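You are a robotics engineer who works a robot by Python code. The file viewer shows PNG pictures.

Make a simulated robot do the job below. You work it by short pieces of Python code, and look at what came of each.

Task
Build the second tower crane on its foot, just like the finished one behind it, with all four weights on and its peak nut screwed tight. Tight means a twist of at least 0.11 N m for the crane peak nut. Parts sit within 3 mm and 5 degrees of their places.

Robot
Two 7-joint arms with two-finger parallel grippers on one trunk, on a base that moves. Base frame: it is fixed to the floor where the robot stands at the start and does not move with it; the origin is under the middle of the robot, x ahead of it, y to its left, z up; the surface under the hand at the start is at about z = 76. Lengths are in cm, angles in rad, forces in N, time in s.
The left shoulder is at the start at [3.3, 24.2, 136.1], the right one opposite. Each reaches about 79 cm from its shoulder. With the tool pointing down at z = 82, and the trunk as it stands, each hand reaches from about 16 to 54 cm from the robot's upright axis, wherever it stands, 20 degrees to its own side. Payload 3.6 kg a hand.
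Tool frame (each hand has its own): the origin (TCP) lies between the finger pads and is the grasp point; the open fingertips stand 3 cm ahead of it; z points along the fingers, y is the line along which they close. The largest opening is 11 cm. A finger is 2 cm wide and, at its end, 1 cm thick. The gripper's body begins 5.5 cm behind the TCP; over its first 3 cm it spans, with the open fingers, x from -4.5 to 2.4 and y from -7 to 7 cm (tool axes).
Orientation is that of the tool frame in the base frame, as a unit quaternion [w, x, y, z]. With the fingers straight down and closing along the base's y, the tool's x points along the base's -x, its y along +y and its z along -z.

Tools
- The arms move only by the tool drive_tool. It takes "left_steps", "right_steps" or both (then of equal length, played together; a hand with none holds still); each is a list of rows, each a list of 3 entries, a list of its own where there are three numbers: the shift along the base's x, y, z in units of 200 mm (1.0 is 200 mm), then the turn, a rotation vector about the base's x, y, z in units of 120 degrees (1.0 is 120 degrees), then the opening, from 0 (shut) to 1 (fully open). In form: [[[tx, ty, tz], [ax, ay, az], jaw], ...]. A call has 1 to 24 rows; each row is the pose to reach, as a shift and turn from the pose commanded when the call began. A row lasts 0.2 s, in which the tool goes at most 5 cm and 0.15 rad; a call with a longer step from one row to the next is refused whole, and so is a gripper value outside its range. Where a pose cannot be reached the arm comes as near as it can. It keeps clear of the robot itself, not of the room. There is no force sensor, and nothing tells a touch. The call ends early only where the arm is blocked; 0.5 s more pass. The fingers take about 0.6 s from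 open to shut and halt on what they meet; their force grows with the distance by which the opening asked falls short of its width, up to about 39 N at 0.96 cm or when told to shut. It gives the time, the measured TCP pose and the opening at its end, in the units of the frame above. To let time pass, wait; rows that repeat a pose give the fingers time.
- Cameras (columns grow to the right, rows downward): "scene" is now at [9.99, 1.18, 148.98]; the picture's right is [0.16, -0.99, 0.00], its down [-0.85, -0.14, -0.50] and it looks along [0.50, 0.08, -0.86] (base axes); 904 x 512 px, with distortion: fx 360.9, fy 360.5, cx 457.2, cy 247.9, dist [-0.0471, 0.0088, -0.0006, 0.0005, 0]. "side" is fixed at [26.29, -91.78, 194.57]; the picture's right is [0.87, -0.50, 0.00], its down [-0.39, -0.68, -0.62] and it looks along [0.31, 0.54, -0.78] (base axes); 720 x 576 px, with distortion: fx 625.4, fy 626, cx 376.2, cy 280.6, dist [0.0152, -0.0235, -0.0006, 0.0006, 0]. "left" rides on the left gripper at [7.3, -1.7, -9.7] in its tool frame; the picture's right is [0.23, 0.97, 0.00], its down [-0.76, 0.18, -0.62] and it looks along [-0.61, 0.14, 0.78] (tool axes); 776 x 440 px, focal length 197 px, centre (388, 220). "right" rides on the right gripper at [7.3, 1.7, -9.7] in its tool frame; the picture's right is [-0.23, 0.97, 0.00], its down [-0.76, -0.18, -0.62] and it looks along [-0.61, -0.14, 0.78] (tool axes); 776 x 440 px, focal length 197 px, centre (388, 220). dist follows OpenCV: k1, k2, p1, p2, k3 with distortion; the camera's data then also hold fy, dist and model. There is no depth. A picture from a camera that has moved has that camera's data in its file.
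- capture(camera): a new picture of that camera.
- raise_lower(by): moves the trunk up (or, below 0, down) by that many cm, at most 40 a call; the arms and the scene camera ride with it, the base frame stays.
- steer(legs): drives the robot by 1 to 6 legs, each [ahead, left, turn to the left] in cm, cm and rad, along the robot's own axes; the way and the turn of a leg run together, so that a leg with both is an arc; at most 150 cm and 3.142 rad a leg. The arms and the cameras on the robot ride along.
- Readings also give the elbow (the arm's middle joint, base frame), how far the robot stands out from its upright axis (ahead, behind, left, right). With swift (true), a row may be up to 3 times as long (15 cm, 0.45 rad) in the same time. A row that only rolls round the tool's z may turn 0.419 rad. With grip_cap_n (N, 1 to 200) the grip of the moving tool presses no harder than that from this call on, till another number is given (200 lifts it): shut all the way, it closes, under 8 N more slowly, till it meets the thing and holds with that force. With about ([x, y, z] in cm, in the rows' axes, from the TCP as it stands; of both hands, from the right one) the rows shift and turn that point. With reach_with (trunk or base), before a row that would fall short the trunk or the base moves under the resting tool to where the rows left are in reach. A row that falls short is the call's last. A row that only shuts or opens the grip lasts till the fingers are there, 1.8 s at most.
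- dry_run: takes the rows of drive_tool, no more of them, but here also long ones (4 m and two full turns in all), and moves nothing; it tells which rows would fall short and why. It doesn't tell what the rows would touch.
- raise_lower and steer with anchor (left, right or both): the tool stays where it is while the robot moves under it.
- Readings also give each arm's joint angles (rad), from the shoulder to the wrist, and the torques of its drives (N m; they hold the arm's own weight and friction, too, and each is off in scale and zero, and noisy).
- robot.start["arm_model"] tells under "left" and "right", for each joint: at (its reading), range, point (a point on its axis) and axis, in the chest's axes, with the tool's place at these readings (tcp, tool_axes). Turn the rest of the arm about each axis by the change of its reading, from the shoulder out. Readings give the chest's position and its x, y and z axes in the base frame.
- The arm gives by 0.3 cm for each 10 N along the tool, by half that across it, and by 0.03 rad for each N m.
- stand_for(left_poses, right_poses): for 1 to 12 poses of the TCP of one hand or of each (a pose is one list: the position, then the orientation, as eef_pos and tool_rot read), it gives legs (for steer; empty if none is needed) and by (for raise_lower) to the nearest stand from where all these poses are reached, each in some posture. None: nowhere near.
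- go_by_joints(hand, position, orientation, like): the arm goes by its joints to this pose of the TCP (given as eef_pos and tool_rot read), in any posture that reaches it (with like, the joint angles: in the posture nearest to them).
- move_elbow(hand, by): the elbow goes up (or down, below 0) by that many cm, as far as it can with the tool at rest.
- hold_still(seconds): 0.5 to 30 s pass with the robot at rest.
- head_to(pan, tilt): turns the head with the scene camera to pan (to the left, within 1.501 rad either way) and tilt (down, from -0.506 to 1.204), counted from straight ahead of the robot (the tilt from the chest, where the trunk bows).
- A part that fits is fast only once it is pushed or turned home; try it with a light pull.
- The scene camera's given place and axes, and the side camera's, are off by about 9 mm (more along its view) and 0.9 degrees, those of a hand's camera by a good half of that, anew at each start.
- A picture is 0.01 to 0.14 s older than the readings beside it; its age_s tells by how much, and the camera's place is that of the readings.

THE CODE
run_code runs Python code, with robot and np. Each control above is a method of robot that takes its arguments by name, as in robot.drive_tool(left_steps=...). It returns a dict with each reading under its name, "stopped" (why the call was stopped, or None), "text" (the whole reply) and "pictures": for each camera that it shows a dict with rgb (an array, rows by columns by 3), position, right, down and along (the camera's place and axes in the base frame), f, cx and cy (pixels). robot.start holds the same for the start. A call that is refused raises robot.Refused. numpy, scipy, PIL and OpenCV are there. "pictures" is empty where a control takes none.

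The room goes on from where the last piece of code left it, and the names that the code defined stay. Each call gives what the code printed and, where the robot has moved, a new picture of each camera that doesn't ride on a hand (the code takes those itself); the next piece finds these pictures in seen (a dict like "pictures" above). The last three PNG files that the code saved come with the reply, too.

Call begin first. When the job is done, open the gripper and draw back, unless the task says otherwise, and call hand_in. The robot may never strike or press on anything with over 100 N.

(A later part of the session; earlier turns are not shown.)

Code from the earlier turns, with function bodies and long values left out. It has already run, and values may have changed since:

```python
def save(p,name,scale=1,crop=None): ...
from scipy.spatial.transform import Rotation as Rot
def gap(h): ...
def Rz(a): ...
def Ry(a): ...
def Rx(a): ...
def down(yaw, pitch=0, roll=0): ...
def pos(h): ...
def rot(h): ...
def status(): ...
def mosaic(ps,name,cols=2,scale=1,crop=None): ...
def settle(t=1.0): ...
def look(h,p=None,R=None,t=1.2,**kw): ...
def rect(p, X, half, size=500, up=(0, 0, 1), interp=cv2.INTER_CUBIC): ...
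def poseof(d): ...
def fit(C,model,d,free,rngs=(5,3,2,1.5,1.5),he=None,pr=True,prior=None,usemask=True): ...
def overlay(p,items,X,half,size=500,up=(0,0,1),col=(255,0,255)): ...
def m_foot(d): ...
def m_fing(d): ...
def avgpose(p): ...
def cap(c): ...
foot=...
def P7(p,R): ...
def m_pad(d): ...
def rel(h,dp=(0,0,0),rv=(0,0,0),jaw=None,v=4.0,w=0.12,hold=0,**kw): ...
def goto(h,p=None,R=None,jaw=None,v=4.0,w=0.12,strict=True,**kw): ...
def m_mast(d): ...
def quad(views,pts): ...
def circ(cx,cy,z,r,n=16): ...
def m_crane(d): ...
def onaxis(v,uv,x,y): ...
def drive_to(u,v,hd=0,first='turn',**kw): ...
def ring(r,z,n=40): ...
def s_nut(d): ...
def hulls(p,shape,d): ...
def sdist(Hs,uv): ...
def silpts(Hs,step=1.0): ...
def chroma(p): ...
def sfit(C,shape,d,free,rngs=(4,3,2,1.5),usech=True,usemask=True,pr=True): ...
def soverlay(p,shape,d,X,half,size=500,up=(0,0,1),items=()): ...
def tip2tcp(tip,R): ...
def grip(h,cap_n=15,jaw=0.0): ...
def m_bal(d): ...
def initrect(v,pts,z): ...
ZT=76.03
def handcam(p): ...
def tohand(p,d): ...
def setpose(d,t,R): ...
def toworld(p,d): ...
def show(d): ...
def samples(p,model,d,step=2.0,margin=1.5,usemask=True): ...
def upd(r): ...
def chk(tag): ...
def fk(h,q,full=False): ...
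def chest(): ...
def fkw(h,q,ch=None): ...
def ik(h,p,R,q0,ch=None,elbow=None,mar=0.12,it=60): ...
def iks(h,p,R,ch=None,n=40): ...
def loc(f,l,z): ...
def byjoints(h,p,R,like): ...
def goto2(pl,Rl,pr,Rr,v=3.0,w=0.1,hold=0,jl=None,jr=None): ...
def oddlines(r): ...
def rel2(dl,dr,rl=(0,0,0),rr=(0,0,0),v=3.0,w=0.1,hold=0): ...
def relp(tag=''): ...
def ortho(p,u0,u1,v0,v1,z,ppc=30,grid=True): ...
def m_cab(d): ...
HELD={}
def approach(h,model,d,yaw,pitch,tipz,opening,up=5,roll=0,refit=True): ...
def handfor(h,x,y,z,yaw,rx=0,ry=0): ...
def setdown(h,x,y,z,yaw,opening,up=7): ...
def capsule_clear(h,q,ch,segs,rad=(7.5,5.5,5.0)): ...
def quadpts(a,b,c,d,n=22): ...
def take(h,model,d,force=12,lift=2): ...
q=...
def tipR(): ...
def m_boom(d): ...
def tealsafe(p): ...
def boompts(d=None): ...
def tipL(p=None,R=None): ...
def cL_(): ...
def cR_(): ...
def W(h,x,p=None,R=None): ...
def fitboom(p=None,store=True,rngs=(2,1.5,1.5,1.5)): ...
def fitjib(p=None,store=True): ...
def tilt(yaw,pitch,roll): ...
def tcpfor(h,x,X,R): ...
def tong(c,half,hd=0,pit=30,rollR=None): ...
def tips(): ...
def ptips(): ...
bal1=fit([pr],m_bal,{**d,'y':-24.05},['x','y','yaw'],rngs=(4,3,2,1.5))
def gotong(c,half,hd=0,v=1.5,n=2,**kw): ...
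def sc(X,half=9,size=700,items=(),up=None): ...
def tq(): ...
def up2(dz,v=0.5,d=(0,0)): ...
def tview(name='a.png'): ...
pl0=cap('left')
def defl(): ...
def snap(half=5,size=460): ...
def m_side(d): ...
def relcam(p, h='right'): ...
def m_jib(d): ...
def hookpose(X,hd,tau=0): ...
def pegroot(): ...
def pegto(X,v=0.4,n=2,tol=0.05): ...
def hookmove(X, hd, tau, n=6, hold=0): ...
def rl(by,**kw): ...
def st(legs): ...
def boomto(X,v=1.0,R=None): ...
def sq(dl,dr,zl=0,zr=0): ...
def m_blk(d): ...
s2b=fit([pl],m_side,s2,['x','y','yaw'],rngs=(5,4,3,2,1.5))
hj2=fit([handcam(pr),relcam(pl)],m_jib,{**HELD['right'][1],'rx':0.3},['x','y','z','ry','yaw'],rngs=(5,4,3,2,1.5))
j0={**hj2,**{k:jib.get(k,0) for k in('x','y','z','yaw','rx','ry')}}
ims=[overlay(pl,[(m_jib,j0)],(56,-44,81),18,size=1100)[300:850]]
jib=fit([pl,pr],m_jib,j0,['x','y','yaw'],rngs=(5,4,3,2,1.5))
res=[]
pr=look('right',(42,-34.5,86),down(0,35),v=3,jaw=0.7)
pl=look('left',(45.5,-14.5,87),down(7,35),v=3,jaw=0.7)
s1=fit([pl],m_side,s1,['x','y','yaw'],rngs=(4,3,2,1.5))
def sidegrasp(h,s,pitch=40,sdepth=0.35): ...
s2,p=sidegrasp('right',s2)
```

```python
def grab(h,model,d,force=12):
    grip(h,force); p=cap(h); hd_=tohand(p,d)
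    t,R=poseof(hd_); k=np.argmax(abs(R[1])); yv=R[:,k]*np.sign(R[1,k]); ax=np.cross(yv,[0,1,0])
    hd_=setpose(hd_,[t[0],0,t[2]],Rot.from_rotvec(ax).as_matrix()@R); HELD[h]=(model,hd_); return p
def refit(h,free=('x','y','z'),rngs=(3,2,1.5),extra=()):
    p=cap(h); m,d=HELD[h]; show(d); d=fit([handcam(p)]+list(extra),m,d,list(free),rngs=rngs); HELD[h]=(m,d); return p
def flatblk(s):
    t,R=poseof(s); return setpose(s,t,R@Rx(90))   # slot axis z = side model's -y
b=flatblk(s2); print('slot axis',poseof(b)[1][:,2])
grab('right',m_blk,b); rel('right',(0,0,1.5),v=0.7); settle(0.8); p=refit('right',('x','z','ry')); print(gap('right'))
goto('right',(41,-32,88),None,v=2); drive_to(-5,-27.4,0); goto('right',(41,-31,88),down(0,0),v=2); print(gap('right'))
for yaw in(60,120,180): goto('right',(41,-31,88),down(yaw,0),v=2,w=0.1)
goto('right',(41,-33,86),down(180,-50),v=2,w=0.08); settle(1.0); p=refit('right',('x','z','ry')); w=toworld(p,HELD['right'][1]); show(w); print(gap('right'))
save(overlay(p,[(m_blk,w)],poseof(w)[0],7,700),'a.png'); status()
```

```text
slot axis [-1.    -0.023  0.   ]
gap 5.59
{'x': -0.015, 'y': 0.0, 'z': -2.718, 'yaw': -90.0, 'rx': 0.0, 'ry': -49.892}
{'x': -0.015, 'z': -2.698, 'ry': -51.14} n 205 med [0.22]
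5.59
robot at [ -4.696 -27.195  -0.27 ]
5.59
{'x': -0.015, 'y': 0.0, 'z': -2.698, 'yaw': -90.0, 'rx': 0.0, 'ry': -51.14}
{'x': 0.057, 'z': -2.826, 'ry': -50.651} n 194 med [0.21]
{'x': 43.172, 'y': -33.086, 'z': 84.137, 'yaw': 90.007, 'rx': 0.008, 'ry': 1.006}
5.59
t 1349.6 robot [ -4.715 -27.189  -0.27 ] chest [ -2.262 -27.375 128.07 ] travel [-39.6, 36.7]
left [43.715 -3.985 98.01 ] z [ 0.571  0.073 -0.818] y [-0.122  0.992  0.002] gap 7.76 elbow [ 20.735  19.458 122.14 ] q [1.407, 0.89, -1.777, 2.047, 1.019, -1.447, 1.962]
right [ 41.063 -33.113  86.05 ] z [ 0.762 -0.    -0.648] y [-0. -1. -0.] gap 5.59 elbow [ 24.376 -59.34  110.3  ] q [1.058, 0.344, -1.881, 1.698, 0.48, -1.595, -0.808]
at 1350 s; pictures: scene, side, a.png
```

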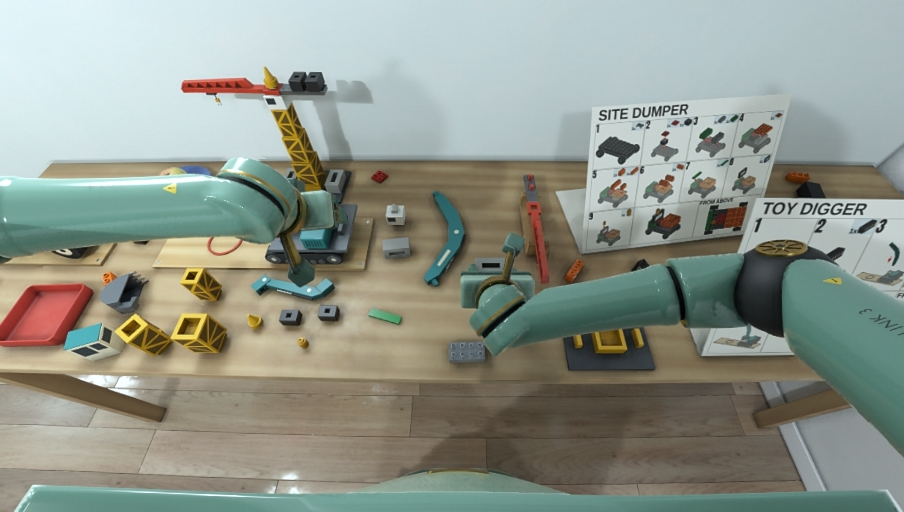

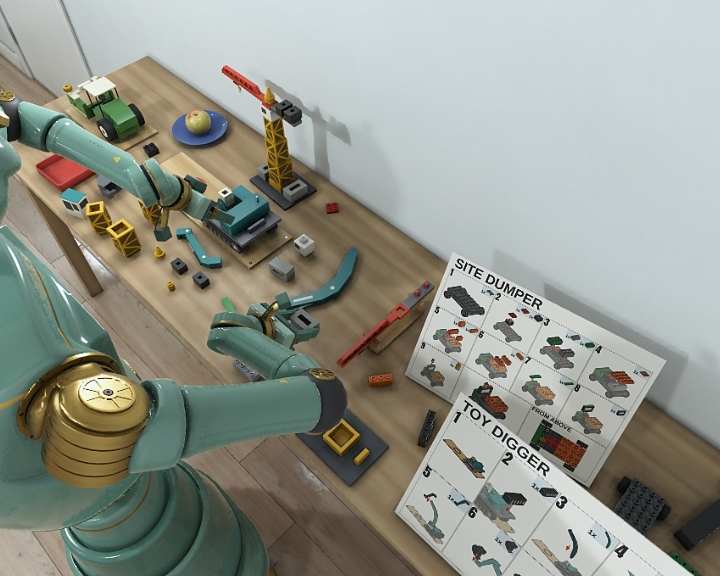

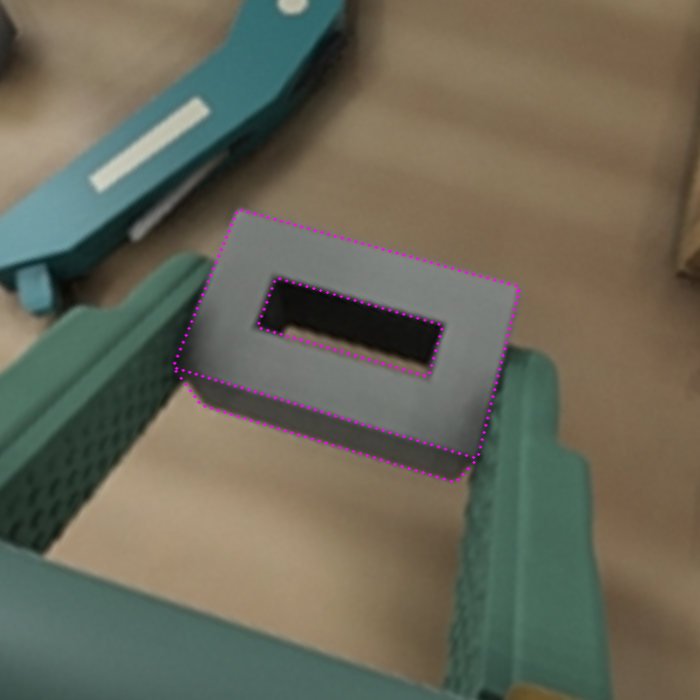

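```python
def putdown(h,x,y,z,yaw,opening,back=2,up=6):
    model,d=HELD[h]; p,R=handfor(h,x,y,z,yaw)
    goto(h,p+[0,0,0.8],R,v=1.5,w=0.06); settle(0.8); goto(h,p,R,v=0.3); settle(0.5); print('gap',gap(h),pos(h)-p)
    rel(h,jaw=opening/11,hold=3); settle(0.4); rel(h,-rot(h)[:,2]*back+[0,0,up],v=1.5); settle(); q=cap(h); del HELD[h]
    return fit([q],model,{**d,'x':x,'y':y,'z':z,'yaw':yaw,'rx':0,'ry':0},['x','y','yaw'],rngs=(5,3,2,1.5)),q
k2,q=putdown('right',44.5,-33.5,ZT+1.3,90,7.2); ims=[overlay(q,[(m_blk,k2)],poseof(k2)[0],7,600)]
goto('right',(38,-45,98),down(180,-10),v=3)
goto('left',(45.5,-14.5,89),down(7,38),v=3)
s1,p=sidegrasp('left',s1); ims.append(overlay(p,[(m_side,s1)],(s1['x'],s1['y'],78),7,600)); mosaic(ims,'a.png')
```

```text
gap 5.59 [ 0.009  0.012 -0.086]
Traceback (most recent call last):
  File "code155", line 6, in <module>
    k2,q=putdown('right',44.5,-33.5,ZT+1.3,90,7.2); ims=[overlay(q,[(m_blk,k2)],poseof(k2)[0],7,600)]
         ~~~~~~~^^^^^^^^^^^^^^^^^^^^^^^^^^^^^^^^^^
  File "code155", line 4, in putdown
    rel(h,jaw=opening/11,hold=3); settle(0.4); rel(h,-rot(h)[:,2]*back+[0,0,up],v=1.5); settle(); q=cap(h); del HELD[h]
                                  ~~~~~~^^^^^
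  File "code11", line 2, in settle
    def settle(t=1.0): return upd(robot.hold_still(seconds=t))
                                  ~~~~~~~~~~~~~~~~^^^^^^^^^^^
Refused: 0.4 is not a number from 0.5 to 30
at 1354 s; pictures: scene, side
```

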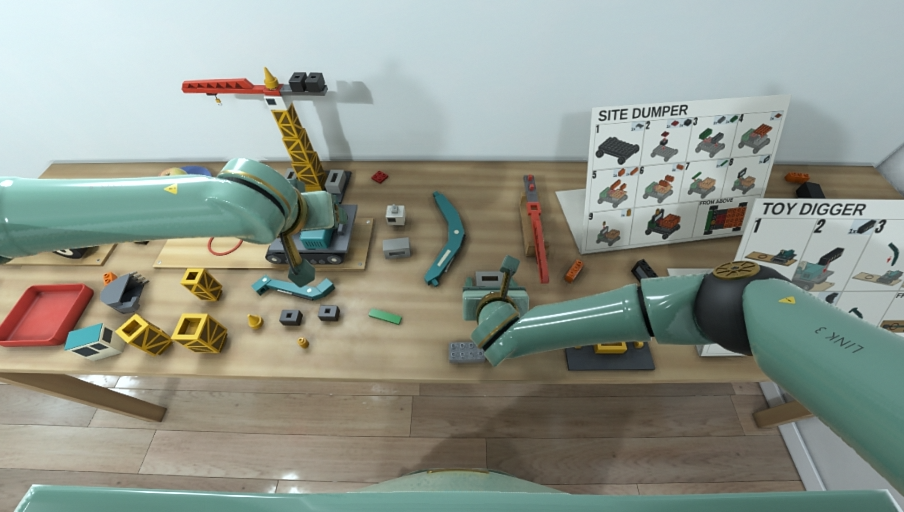

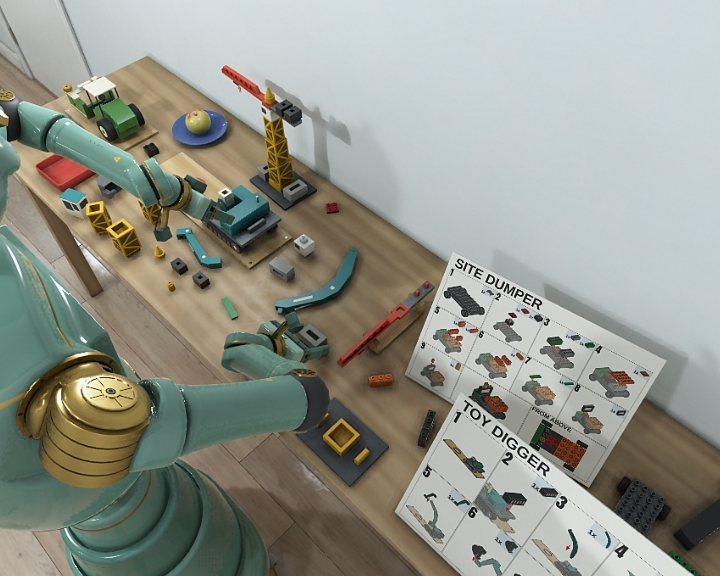

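```python
def settle(t=1.0): return upd(robot.hold_still(seconds=max(0.5,t)))
h='right'; model,d=HELD[h]; rel(h,-rot(h)[:,2]*2+[0,0,6],v=1.5); settle(); q=cap(h); del HELD[h]
k2=fit([q],model,{**d,'x':44.5,'y':-33.5,'z':ZT+1.3,'yaw':90,'rx':0,'ry':0},['x','y','yaw'],rngs=(5,3,2,1.5))
ims=[overlay(q,[(m_blk,k2)],poseof(k2)[0],7,600)]
goto('right',(38,-45,98),down(180,-10),v=3)
goto('left',(45.5,-14.5,89),down(7,38),v=3)
s1,p=sidegrasp('left',s1); ims.append(overlay(p,[(m_side,s1)],(s1['x'],s1['y'],78),7,600)); mosaic(ims,'a.png')
```

```text
{'x': 44.383, 'y': -33.426, 'yaw': 90.206} n 137 med [0.15]
{'x': 52.68, 'y': -13.867, 'yaw': -82.518} n 186 med [0.28]
{'x': 52.632, 'y': -13.933, 'yaw': -82.766} n 235 med [0.23]
offset [-0.001  0.044  2.567]
at 1365 s; pictures: scene, side, a.png
```

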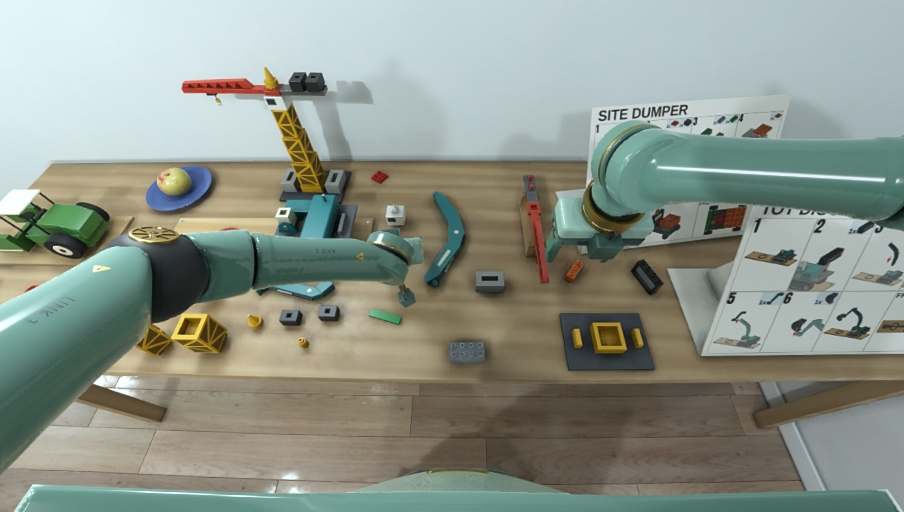

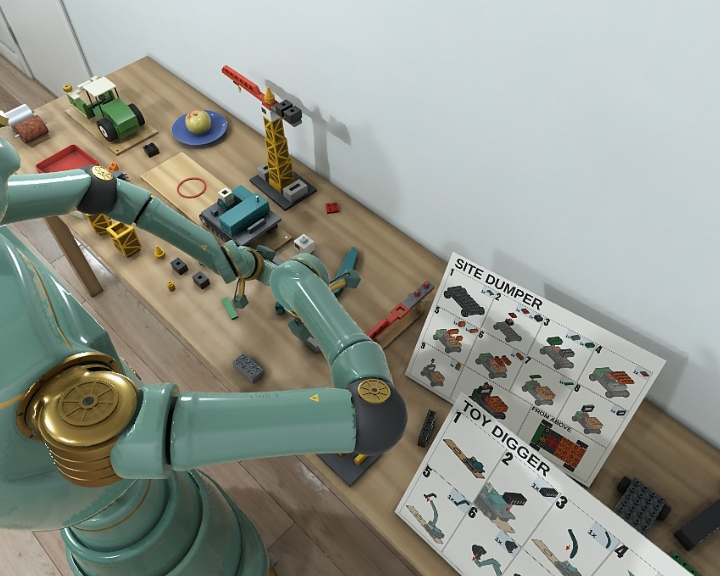

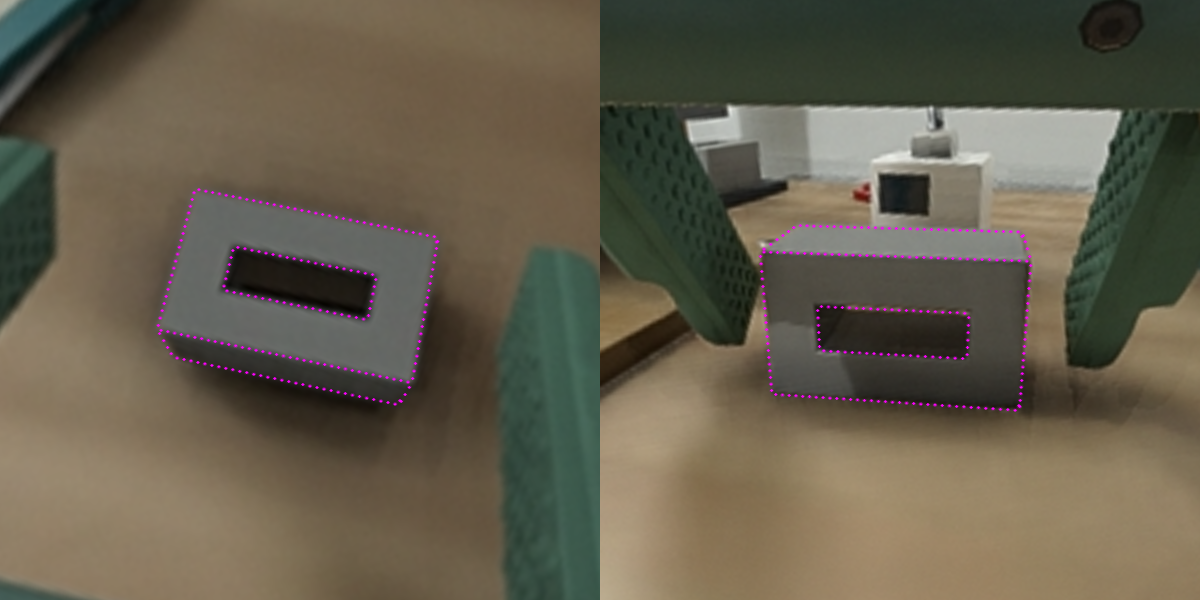

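```python
b=flatblk(s1); print('slot axis',poseof(b)[1][:,2])
grab('left',m_blk,b); rel('left',(0,0,1.5),v=0.7); settle(0.8); p=refit('left',('x','z','ry')); print(gap('left'))
goto('left',(46,-16,88),None,v=2); goto('left',(41,-17,89),down(0,0),v=2); print(gap('left'))
for yaw in(-60,-120,-180): goto('left',(41,-17,89),down(yaw,0),v=2,w=0.1)
goto('left',(38,-20,85),down(180,-50),v=2,w=0.08); settle(1.0); p=refit('left',('x','z','ry')); w=toworld(p,HELD['left'][1]); show(w); print(gap('left'))
assert gap('left')>5 and abs(w['ry'])<4 and abs(w['rx'])<4
k1,q=putdown('left',39,-20.3,ZT+1.3,round(w['yaw']/90)*90,7.2); save(overlay(q,[(m_blk,k1)],poseof(k1)[0],7,600),'a.png'); status()
```

```text
slot axis [-0.992 -0.126  0.   ]
gap 5.59
{'x': 0.096, 'y': 0.0, 'z': -2.549, 'yaw': -90.0, 'rx': -0.0, 'ry': -49.736}
{'x': 0.028, 'z': -2.492, 'ry': -50.866} n 215 med [0.21]
5.59
5.59
{'x': 0.028, 'y': 0.0, 'z': -2.492, 'yaw': -90.0, 'rx': -0.0, 'ry': -50.866}
{'x': 0.078, 'z': -2.586, 'ry': -50.868} n 202 med [0.28]
{'x': 39.872, 'y': -19.93, 'z': 83.347, 'yaw': 90.172, 'rx': -0.124, 'ry': 0.718}
5.59
gap 5.59 [ 0.063 -0.309  0.118]
{'x': 39.135, 'y': -20.508, 'yaw': 90.863} n 138 med [0.16]
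t 1393.2 robot [ -4.715 -27.189  -0.27 ] chest [ -2.368 -27.311 128.29 ] travel [-39.6, 36.7]
left [ 35.638 -20.589  86.26 ] z [ 0.778  0.    -0.629] y [ 0.002 -1.     0.003] gap 7.19 elbow [ 20.531   7.16  107.18 ] q [0.869, 0.421, -1.778, 1.857, 0.367, -1.77, -0.806]
right [ 37.981 -45.074  98.17 ] z [ 0.174  0.002 -0.985] y [-0.    -1.    -0.002] gap 7.17 elbow [ 23.285 -71.084 123.25 ] q [1.468, 0.773, -1.731, 2.004, 1.623, -1.569, -1.375]
at 1393 s; pictures: scene, side, a.png
```

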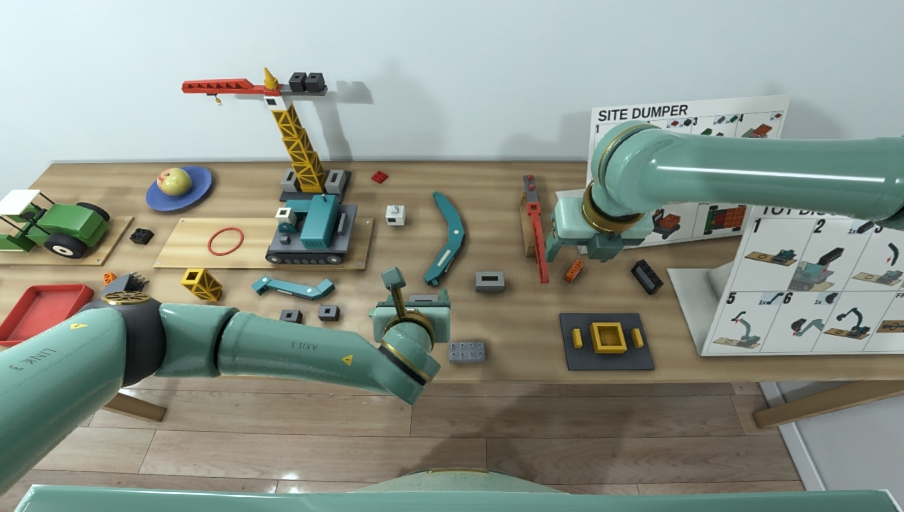

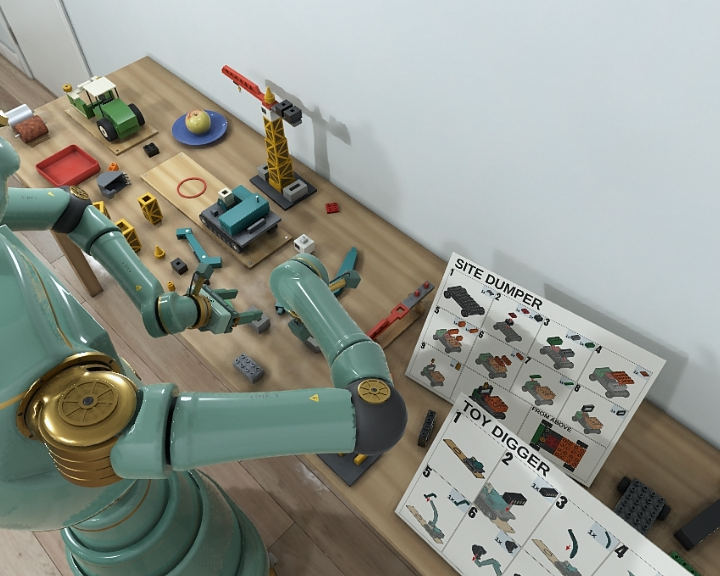

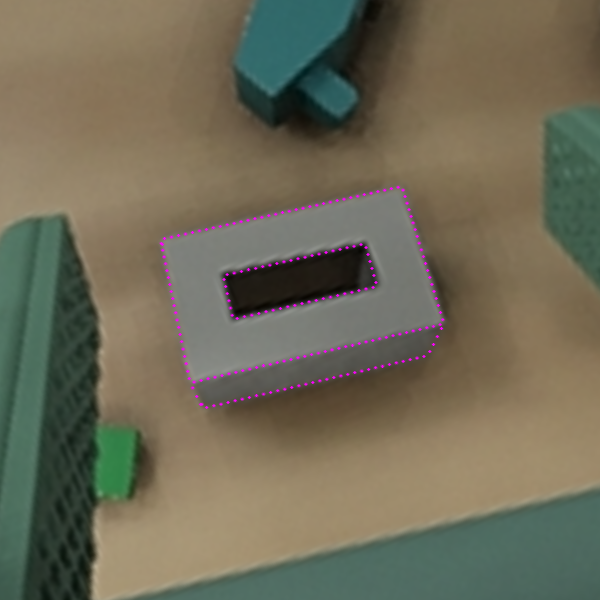

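```python
def topgrasp(h,model,d,yaw,tipz,opening,up=4,pitch=0,free=('x','y','yaw'),dyaw0=None,off=(0,0)):
    # upright grasp centred on the part's origin; hand yaw follows the part's yaw
    dy=yaw-d['yaw']
    def tgt(d):
        R=down(d['yaw']+dy,pitch); tip=np.array([d['x']+off[0],d['y']+off[1],tipz]); return tip-3*R[:,2],R
    P,R=tgt(d); p=look(h,P+[0,0,up],R,jaw=opening/11,v=2.5); d=fit([p],model,d,list(free),rngs=(4,3,2,1.5))
    P,R=tgt(d); goto(h,P,R,v=1); settle(0.6)
    e=P-pos(h)
    if abs(e).max()>0.1: rel(h,e,v=0.5)
    p=look(h); d=fit([p],model,d,list(free),rngs=(3,2,1.5))
    print('offset',(poseof(d)[0]-p['tp'])@p['tR'],'yaw err',round(((np.degrees(np.arctan2(-p['tR'][0,1],p['tR'][1,1]))-d['yaw']-dy+180)%360)-180,2)); return d,p
goto('right',(34,-50,102),down(120,0),v=3); goto('right',(30,-52,102),down(60,10),v=3)
goto('left',(39,-20.5,87),down(180,0),v=2.5)
k1,p=topgrasp('left',m_blk,k1,180+k1['yaw']-90,ZT+0.75,7.2)
save(overlay(p,[(m_blk,k1)],poseof(k1)[0],7,600),'a.png')
```

```text
{'x': 39.006, 'y': -20.464, 'yaw': 90.299} n 184 med [0.18]
{'x': 39.016, 'y': -20.452, 'yaw': 90.265} n 232 med [0.21]
offset [-0.058  0.003  2.482] yaw err 0.07
at 1406 s; pictures: scene, side, a.png
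```

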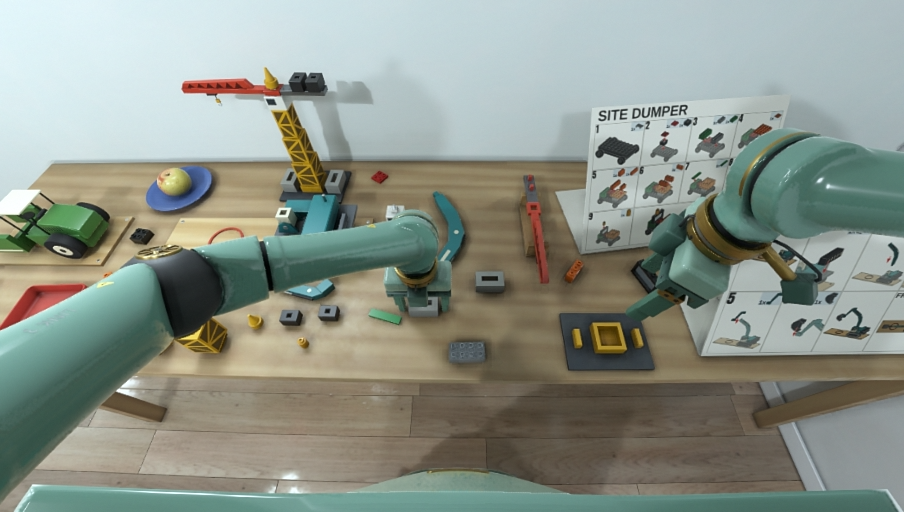

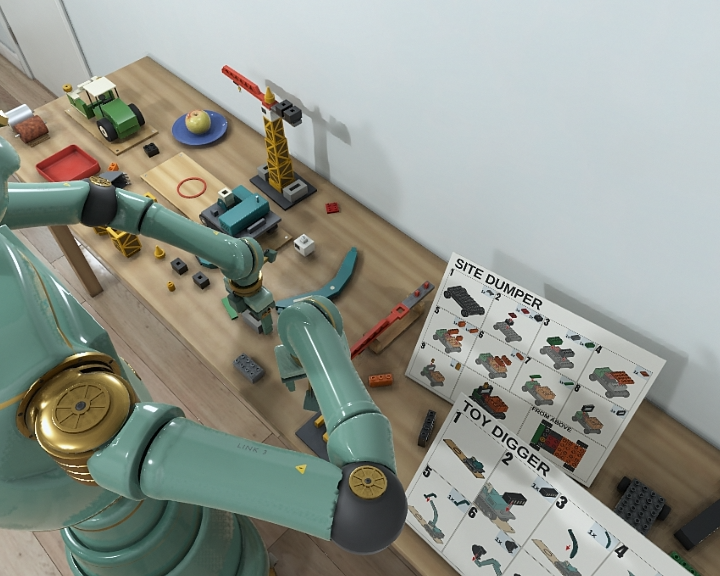

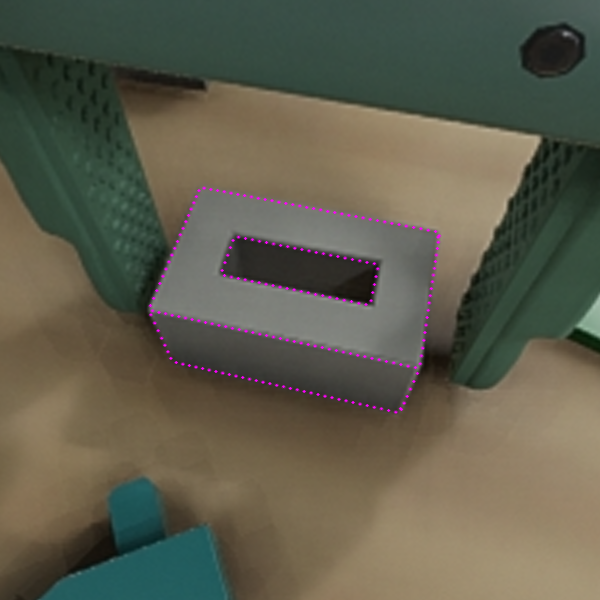

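```python
grab('left',m_blk,k1); rel('left',(0,0,1.5),v=0.7); settle(0.8); p=refit('left',('x','y','yaw')); print(gap('left'))
goto('left',(38,-24,86),None,v=2); goto('left',(37,-26,86),down(-135,0),v=2,w=0.1); goto('left',(36,-28,86),down(-90,0),v=2,w=0.1)
goto('right',(22,-54,98),down(45,15),v=3)
drive_to(-8,-46,0); print(gap('left')); status()
goto('right',(21,-69,87),down(45,15),v=2.5)
goto('left',(32.3,-53,86),down(-90,0),v=2); settle(1.2)
pl=cap('left'); pr=cap('right'); mosaic([pl,pr],'a.png',cols=1,scale=1.3); status()
```

```text
gap 5.57
{'x': 0.109, 'y': 0.0, 'z': -2.521, 'yaw': -90.0, 'rx': -0.0, 'ry': -0.155}
{'x': 0.101, 'y': -0.021, 'yaw': -89.916} n 201 med [0.37]
5.57
>> ['right hand out of reach, approached as far as the arm can: row 4 (row 4: joint 4 at its end (1 is at the shoulder); short by 2.0 cm and 0.052 rad)']
goto right off 1.68 0.056 [ 23.492 -53.715  98.73 ]
Traceback (most recent call last):
  File "code159", line 3, in <module>
    goto('right',(22,-54,98),down(45,15),v=3)
    ~~~~^^^^^^^^^^^^^^^^^^^^^^^^^^^^^^^^^^^^^
  File "code21", line 23, in goto
    if strict and (e>1.2 or ea>0.06): raise RuntimeError('fell short')
                                      ^^^^^^^^^^^^^^^^^^^^^^^^^^^^^^^^
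RuntimeError: fell short
at 1416 s; pictures: scene, side
```

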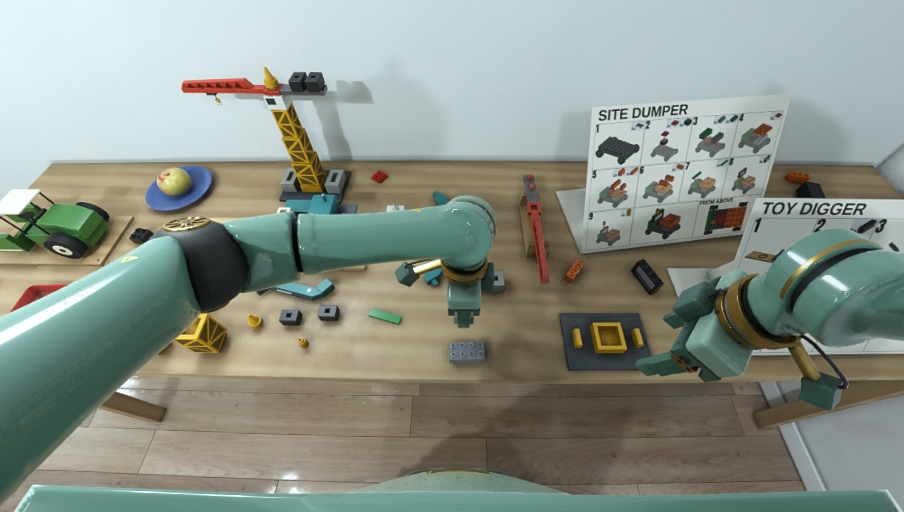

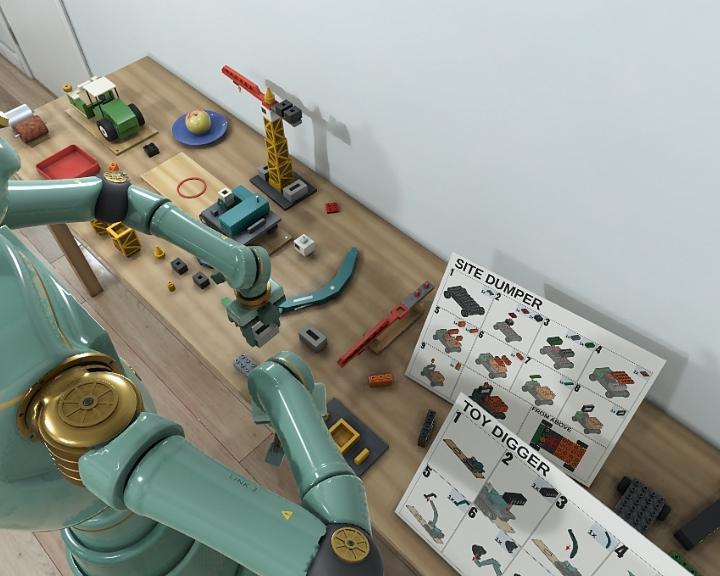

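```python
goto('right',(24,-53,90),down(45,15),v=2.5)
drive_to(-8,-46,0); print(gap('left'))
goto('right',(22,-70,86),down(45,20),v=2.5)
goto('left',(32.3,-53,86),down(-90,0),v=2); settle(1.2)
pl=cap('left'); pr=cap('right'); mosaic([pl,pr],'a.png',cols=1,scale=1.3); status()
```

```text
robot at [ -8.459 -45.453  -0.04 ]
5.57
t 1422.8 robot [ -8.46  -45.421  -0.04 ] chest [ -5.634 -45.689 128.5  ] travel [-39.8, 36.5]
left [ 32.168 -53.074  85.98 ] z [-0.002  0.003 -1.   ] y [ 1.    -0.005 -0.002] gap 5.57 elbow [ 22.334 -26.717 112.09 ] q [1.082, -0.08, -1.59, 1.164, 1.539, -1.662, 0.229]
right [ 21.989 -69.987  86.03 ] z [ 0.241  0.24  -0.94 ] y [-0.706  0.708  0.   ] gap 7.17 elbow [  8.729 -97.042 119.77 ] q [1.119, 1.152, -1.953, 2.19, 0.805, -0.894, 0.89]
at 1423 s; pictures: scene, side, a.png
```

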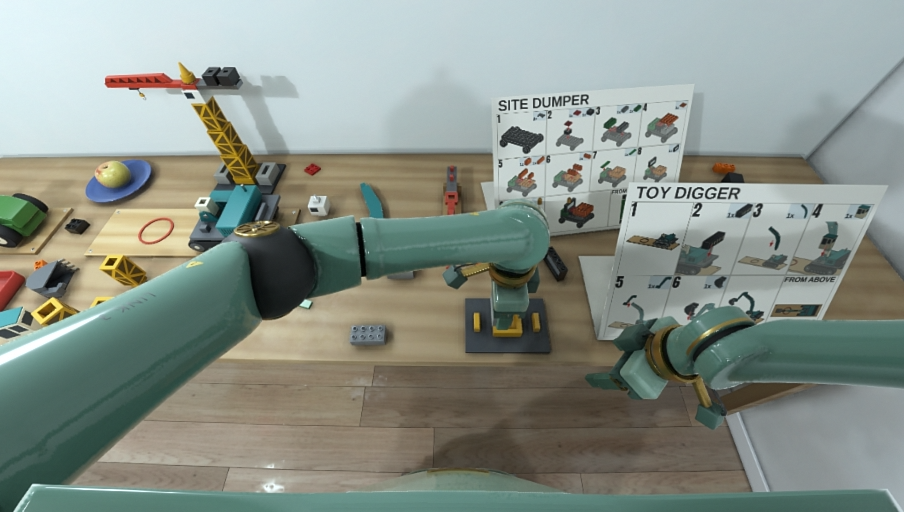

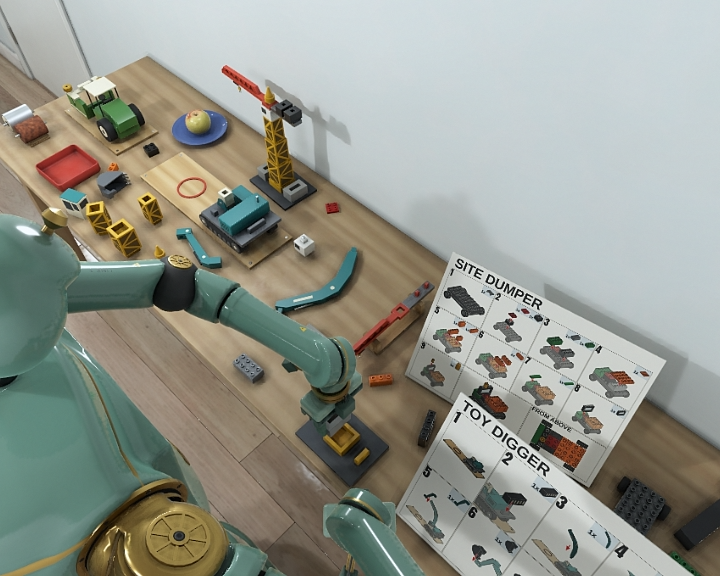

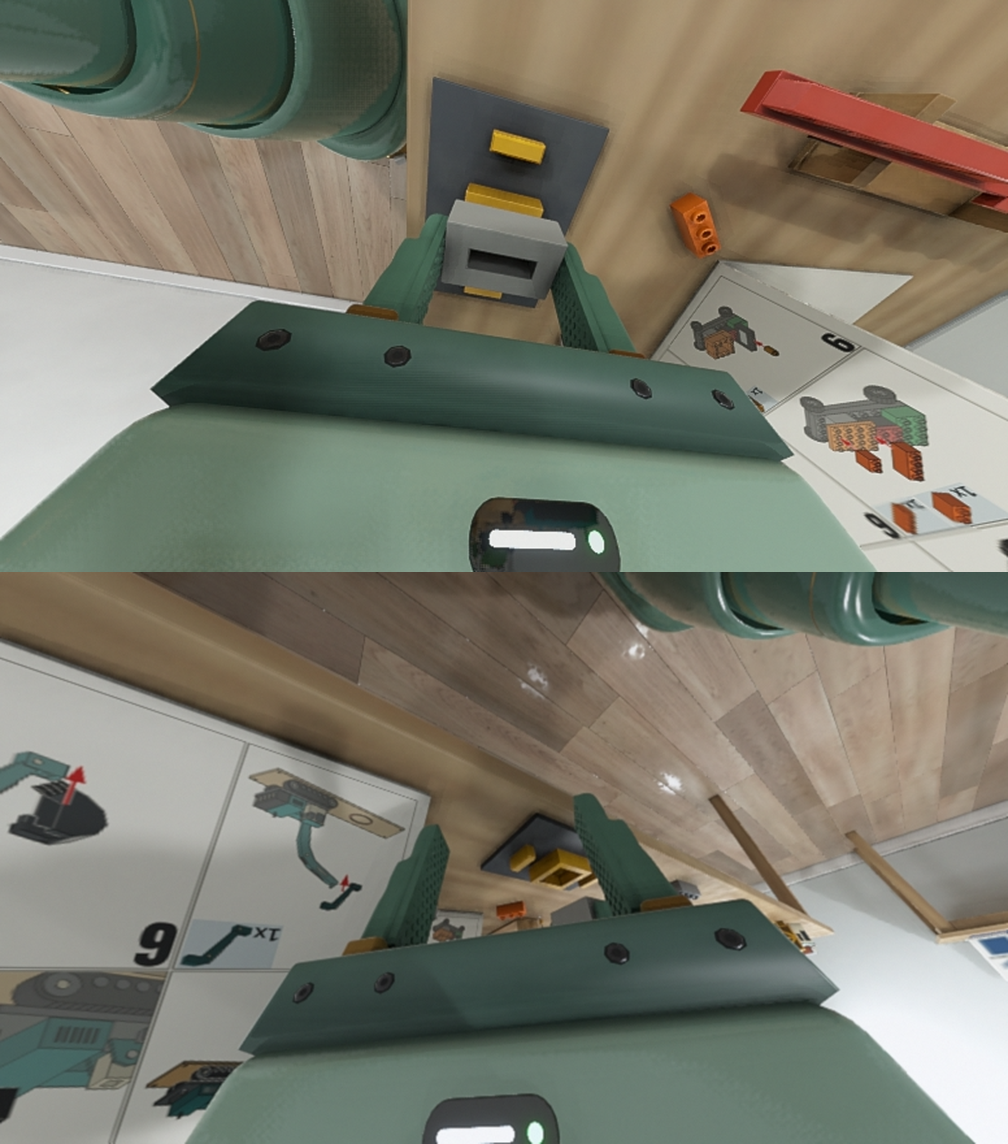

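```python
def occ(p,*items):
    p['occ']=list(items); return p
def heldw(h,p=None):
    m,d=HELD[h]; return m,toworld(p if p is not None else {'tp':pos(h),'tR':rot(h)},d)
Vs=[occ(pl,heldw('left',pl))]
goto('right',(21,-68,88),down(12,45),v=2.5,jaw=0.1)
for P in [(32.3,-58,87),(32.3,-63,87.5)]:
    p=look('left',P,down(-90,0),v=2); Vs.append(occ(p,heldw('left',p)))
pr=occ(cap('right'),heldw('left')); Vs.append(pr)
print(foot)
ft=fit(Vs,m_foot,foot,['x','y','yaw'],rngs=(4,3,2,1.5)); ft=fit(Vs,m_foot,ft,['x','y','z','yaw','lx','ly','h','w','wi','py','ph','pl','pw'],rngs=(2,1.5,1.5))
mosaic([overlay(p,[(m_foot,ft)],(32.3,-54.6,78),9,700) for p in Vs],'a.png'); status()
```

```text
>> ['left hand out of reach, approached as far as the arm can: row 3 (row 3: joint 2 at its end (1 is at the shoulder); short by 1.6 cm and 0.0 rad)']
goto left off 1.64 0.005 [ 32.427 -61.393  87.19 ]
Traceback (most recent call last):
  File "code161", line 8, in <module>
    p=look('left',P,down(-90,0),v=2); Vs.append(occ(p,heldw('left',p)))
  File "code11", line 4, in look
    if p is not None or R is not None: goto(h,p,R,**kw)
                                       ~~~~^^^^^^^^^^^^
  File "code21", line 23, in goto
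    if strict and (e>1.2 or ea>0.06): raise RuntimeError('fell short')
                                      ^^^^^^^^^^^^^^^^^^^^^^^^^^^^^^^^
RuntimeError: fell short
at 1428 s; pictures: scene, side
```

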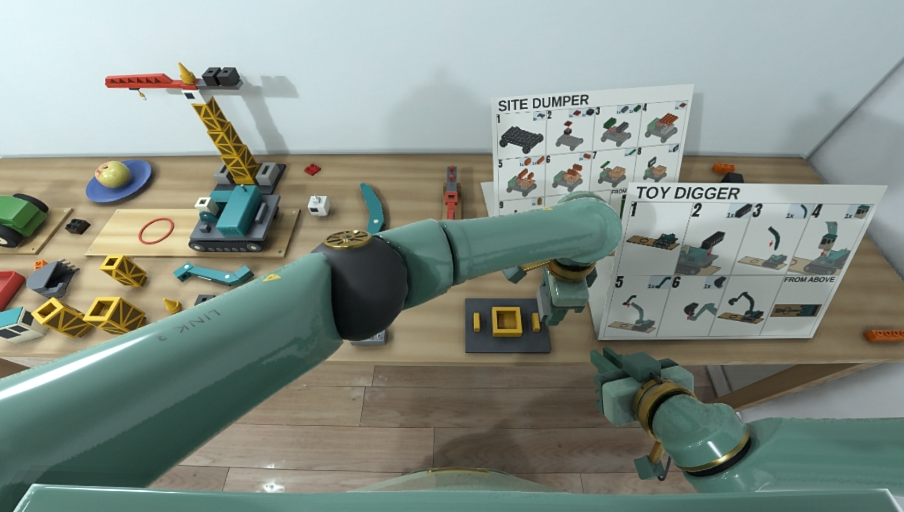

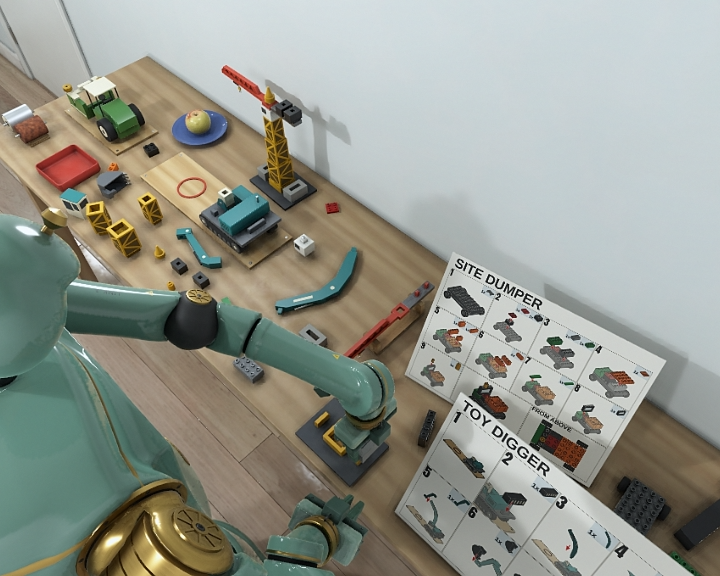

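```python
r=upd(robot.steer(legs=[[0,-9,0]],anchor='both')); print(oddlines(r),r['stopped']); status()
p=look('left',(32.3,-63,87.5),down(-90,0),v=2); Vs.append(occ(p,heldw('left',p)))
pr=occ(cap('right'),heldw('left')); Vs.append(pr)
print(foot)
ft=fit(Vs,m_foot,foot,['x','y','yaw'],rngs=(4,3,2,1.5)); ft=fit(Vs,m_foot,ft,['x','y','z','yaw','lx','ly','h','w','wi','py','ph','pl','pw'],rngs=(2,1.5,1.5))
mosaic([overlay(p,[(m_foot,ft)],(32.3,-54.6,78),9,700) for p in Vs],'a.png')
```

```text
[] None
t 1430.2 robot [ -8.265 -54.327  -0.098] chest [ -5.697 -54.307 128.59 ] travel [-39.9, 36.4]
left [ 32.324 -61.08   87.24 ] z [-0.002 -0.001 -1.   ] y [ 1.     0.007 -0.002] gap 5.57 elbow [ 22.803 -34.557 112.63 ] q [1.105, -0.045, -1.583, 1.223, 1.567, -1.686, 0.26]
right [ 21.096 -67.811  87.99 ] z [ 0.693  0.147 -0.706] y [-0.208  0.978  0.   ] gap 1.05 elbow [  6.969 -99.275 107.06 ] q [0.541, 0.806, -1.639, 2.279, 0.11, -1.609, 1.981]
{'x': 32.26830513383302, 'y': -54.62462352667095, 'z': 76.65, 'yaw': -0.3248003514439974, 't': 0.6, 'lx': 10.97880374168843, 'ly': 15.56696881673254, 'h': 2.0754894724828454, 'w': 5.210257556445035, 'wi': 3.7204203974548062, 'py': 5.59781799882326, 'ph': 1.5906440216713558, 'pl': 3.177694071665091, 'pw': 0.9834322624035498}
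{'x': 32.285, 'y': -54.756, 'yaw': -0.466} n 1819 med [0.17 0.32 0.22 0.91]
{'x': 32.276, 'y': -54.74, 'z': 76.758, 'yaw': -0.463, 'lx': 10.996, 'ly': 15.513, 'h': 2.085, 'w': 5.208, 'wi': 3.737, 'py': 5.549, 'ph': 1.694, 'pl': 3.199, 'pw': 0.971} n 1858 med [0.22 0.24 0.15 0.44]
at 1432 s; pictures: scene, side, a.png
```

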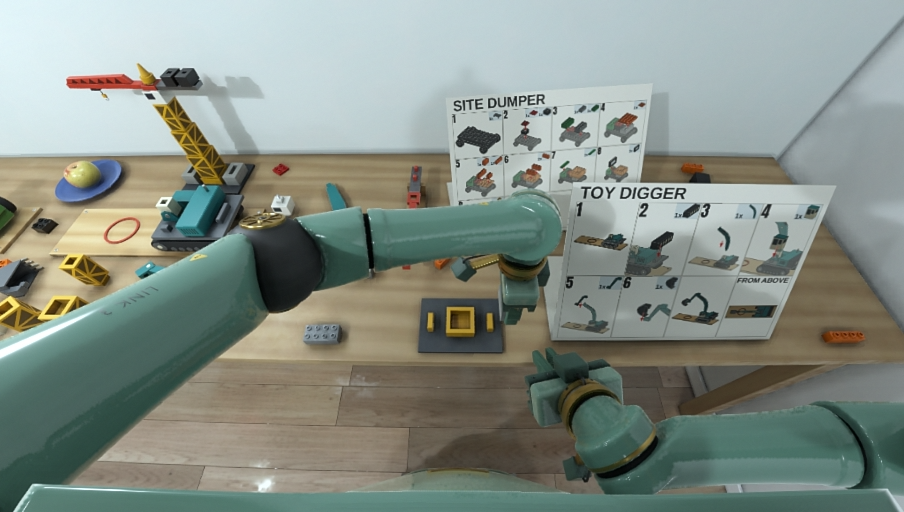

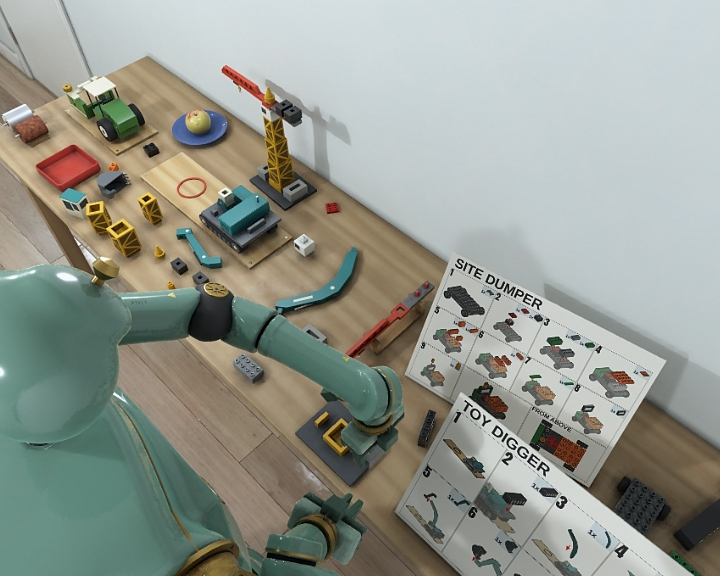

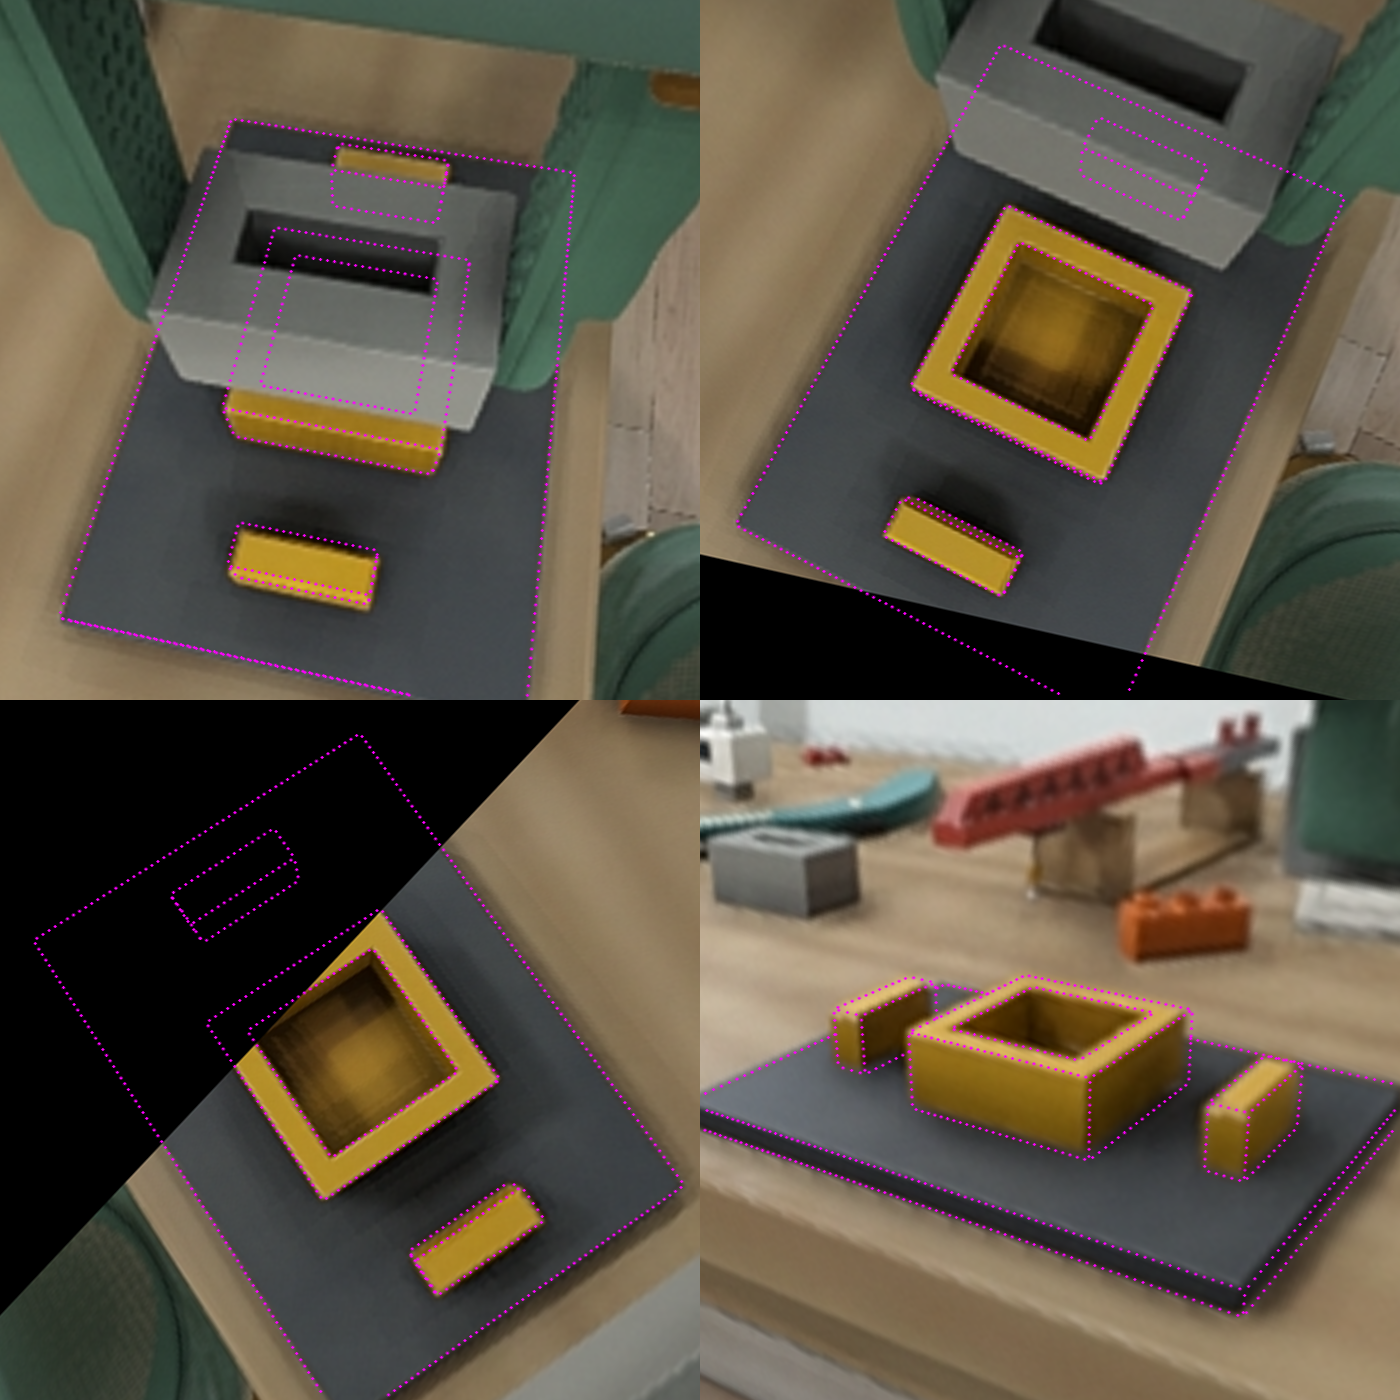

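```python
ft['py']=5.57; ft['ph']=1.65
def other(h): return 'left' if h=='right' else 'right'
def meas(h,tm,td,tfree=('x','y','z','yaw'),hfree=('x','y','z','yaw'),use2=True,rngs=(3,2,1.5),extra=(),show_=None,half=6):
    p=cap(h); m,w=heldw(h,p); P=[p]+([cap(other(h))] if use2 else [])
    for q in P: occ(q,(m,w),*extra)
    t=fit(P,tm,td,list(tfree),rngs=rngs)
    for q in P: occ(q,(tm,t),*extra)
    w2=fit(P,m,w,list(hfree),rngs=rngs); print('  held by FK',np.round([w['x'],w['y'],w['z'],w['yaw']],3))
    X=poseof(w2)[0] if show_ is None else show_
    ims=[overlay(q,[(m,w2),(tm,t)],X,half,700) for q in P]
    return t,w2,ims
def pegpos(f,s): return poseof(f)[0]+Rz(f['yaw'])@[0,s*f['py'],0]
X=pegpos(ft,-1); print(X)
P,R=handfor('left',X[0],X[1],80.5,ft['yaw']+180); print(P,R[:,1])
goto('left',P+[0,0,1.5],R,v=1.5); goto('left',P,R,v=0.5); settle(1.2)
t,w,ims=meas('left',m_foot,ft); print('offset',poseof(w)[0]-pegpos(t,-1),(w['yaw']-t['yaw']+90)%180-90); mosaic(ims,'a.png')
```

```text
[ 32.231 -60.31   76.758]
[ 32.252 -60.217  83.022] [ 1.   -0.01  0.  ]
{'x': 32.284, 'y': -54.705, 'z': 76.74, 'yaw': -0.555} n 960 med [0.2  0.32]
{'x': 32.284, 'y': -60.24, 'z': 80.721, 'yaw': 179.472} n 254 med [0.16 0.44]
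  held by FK [ 32.283 -60.363  80.494 179.327]
offset [0.054 0.035 3.981] 0.027413039509269765
at 1435 s; pictures: scene, side, a.png
```

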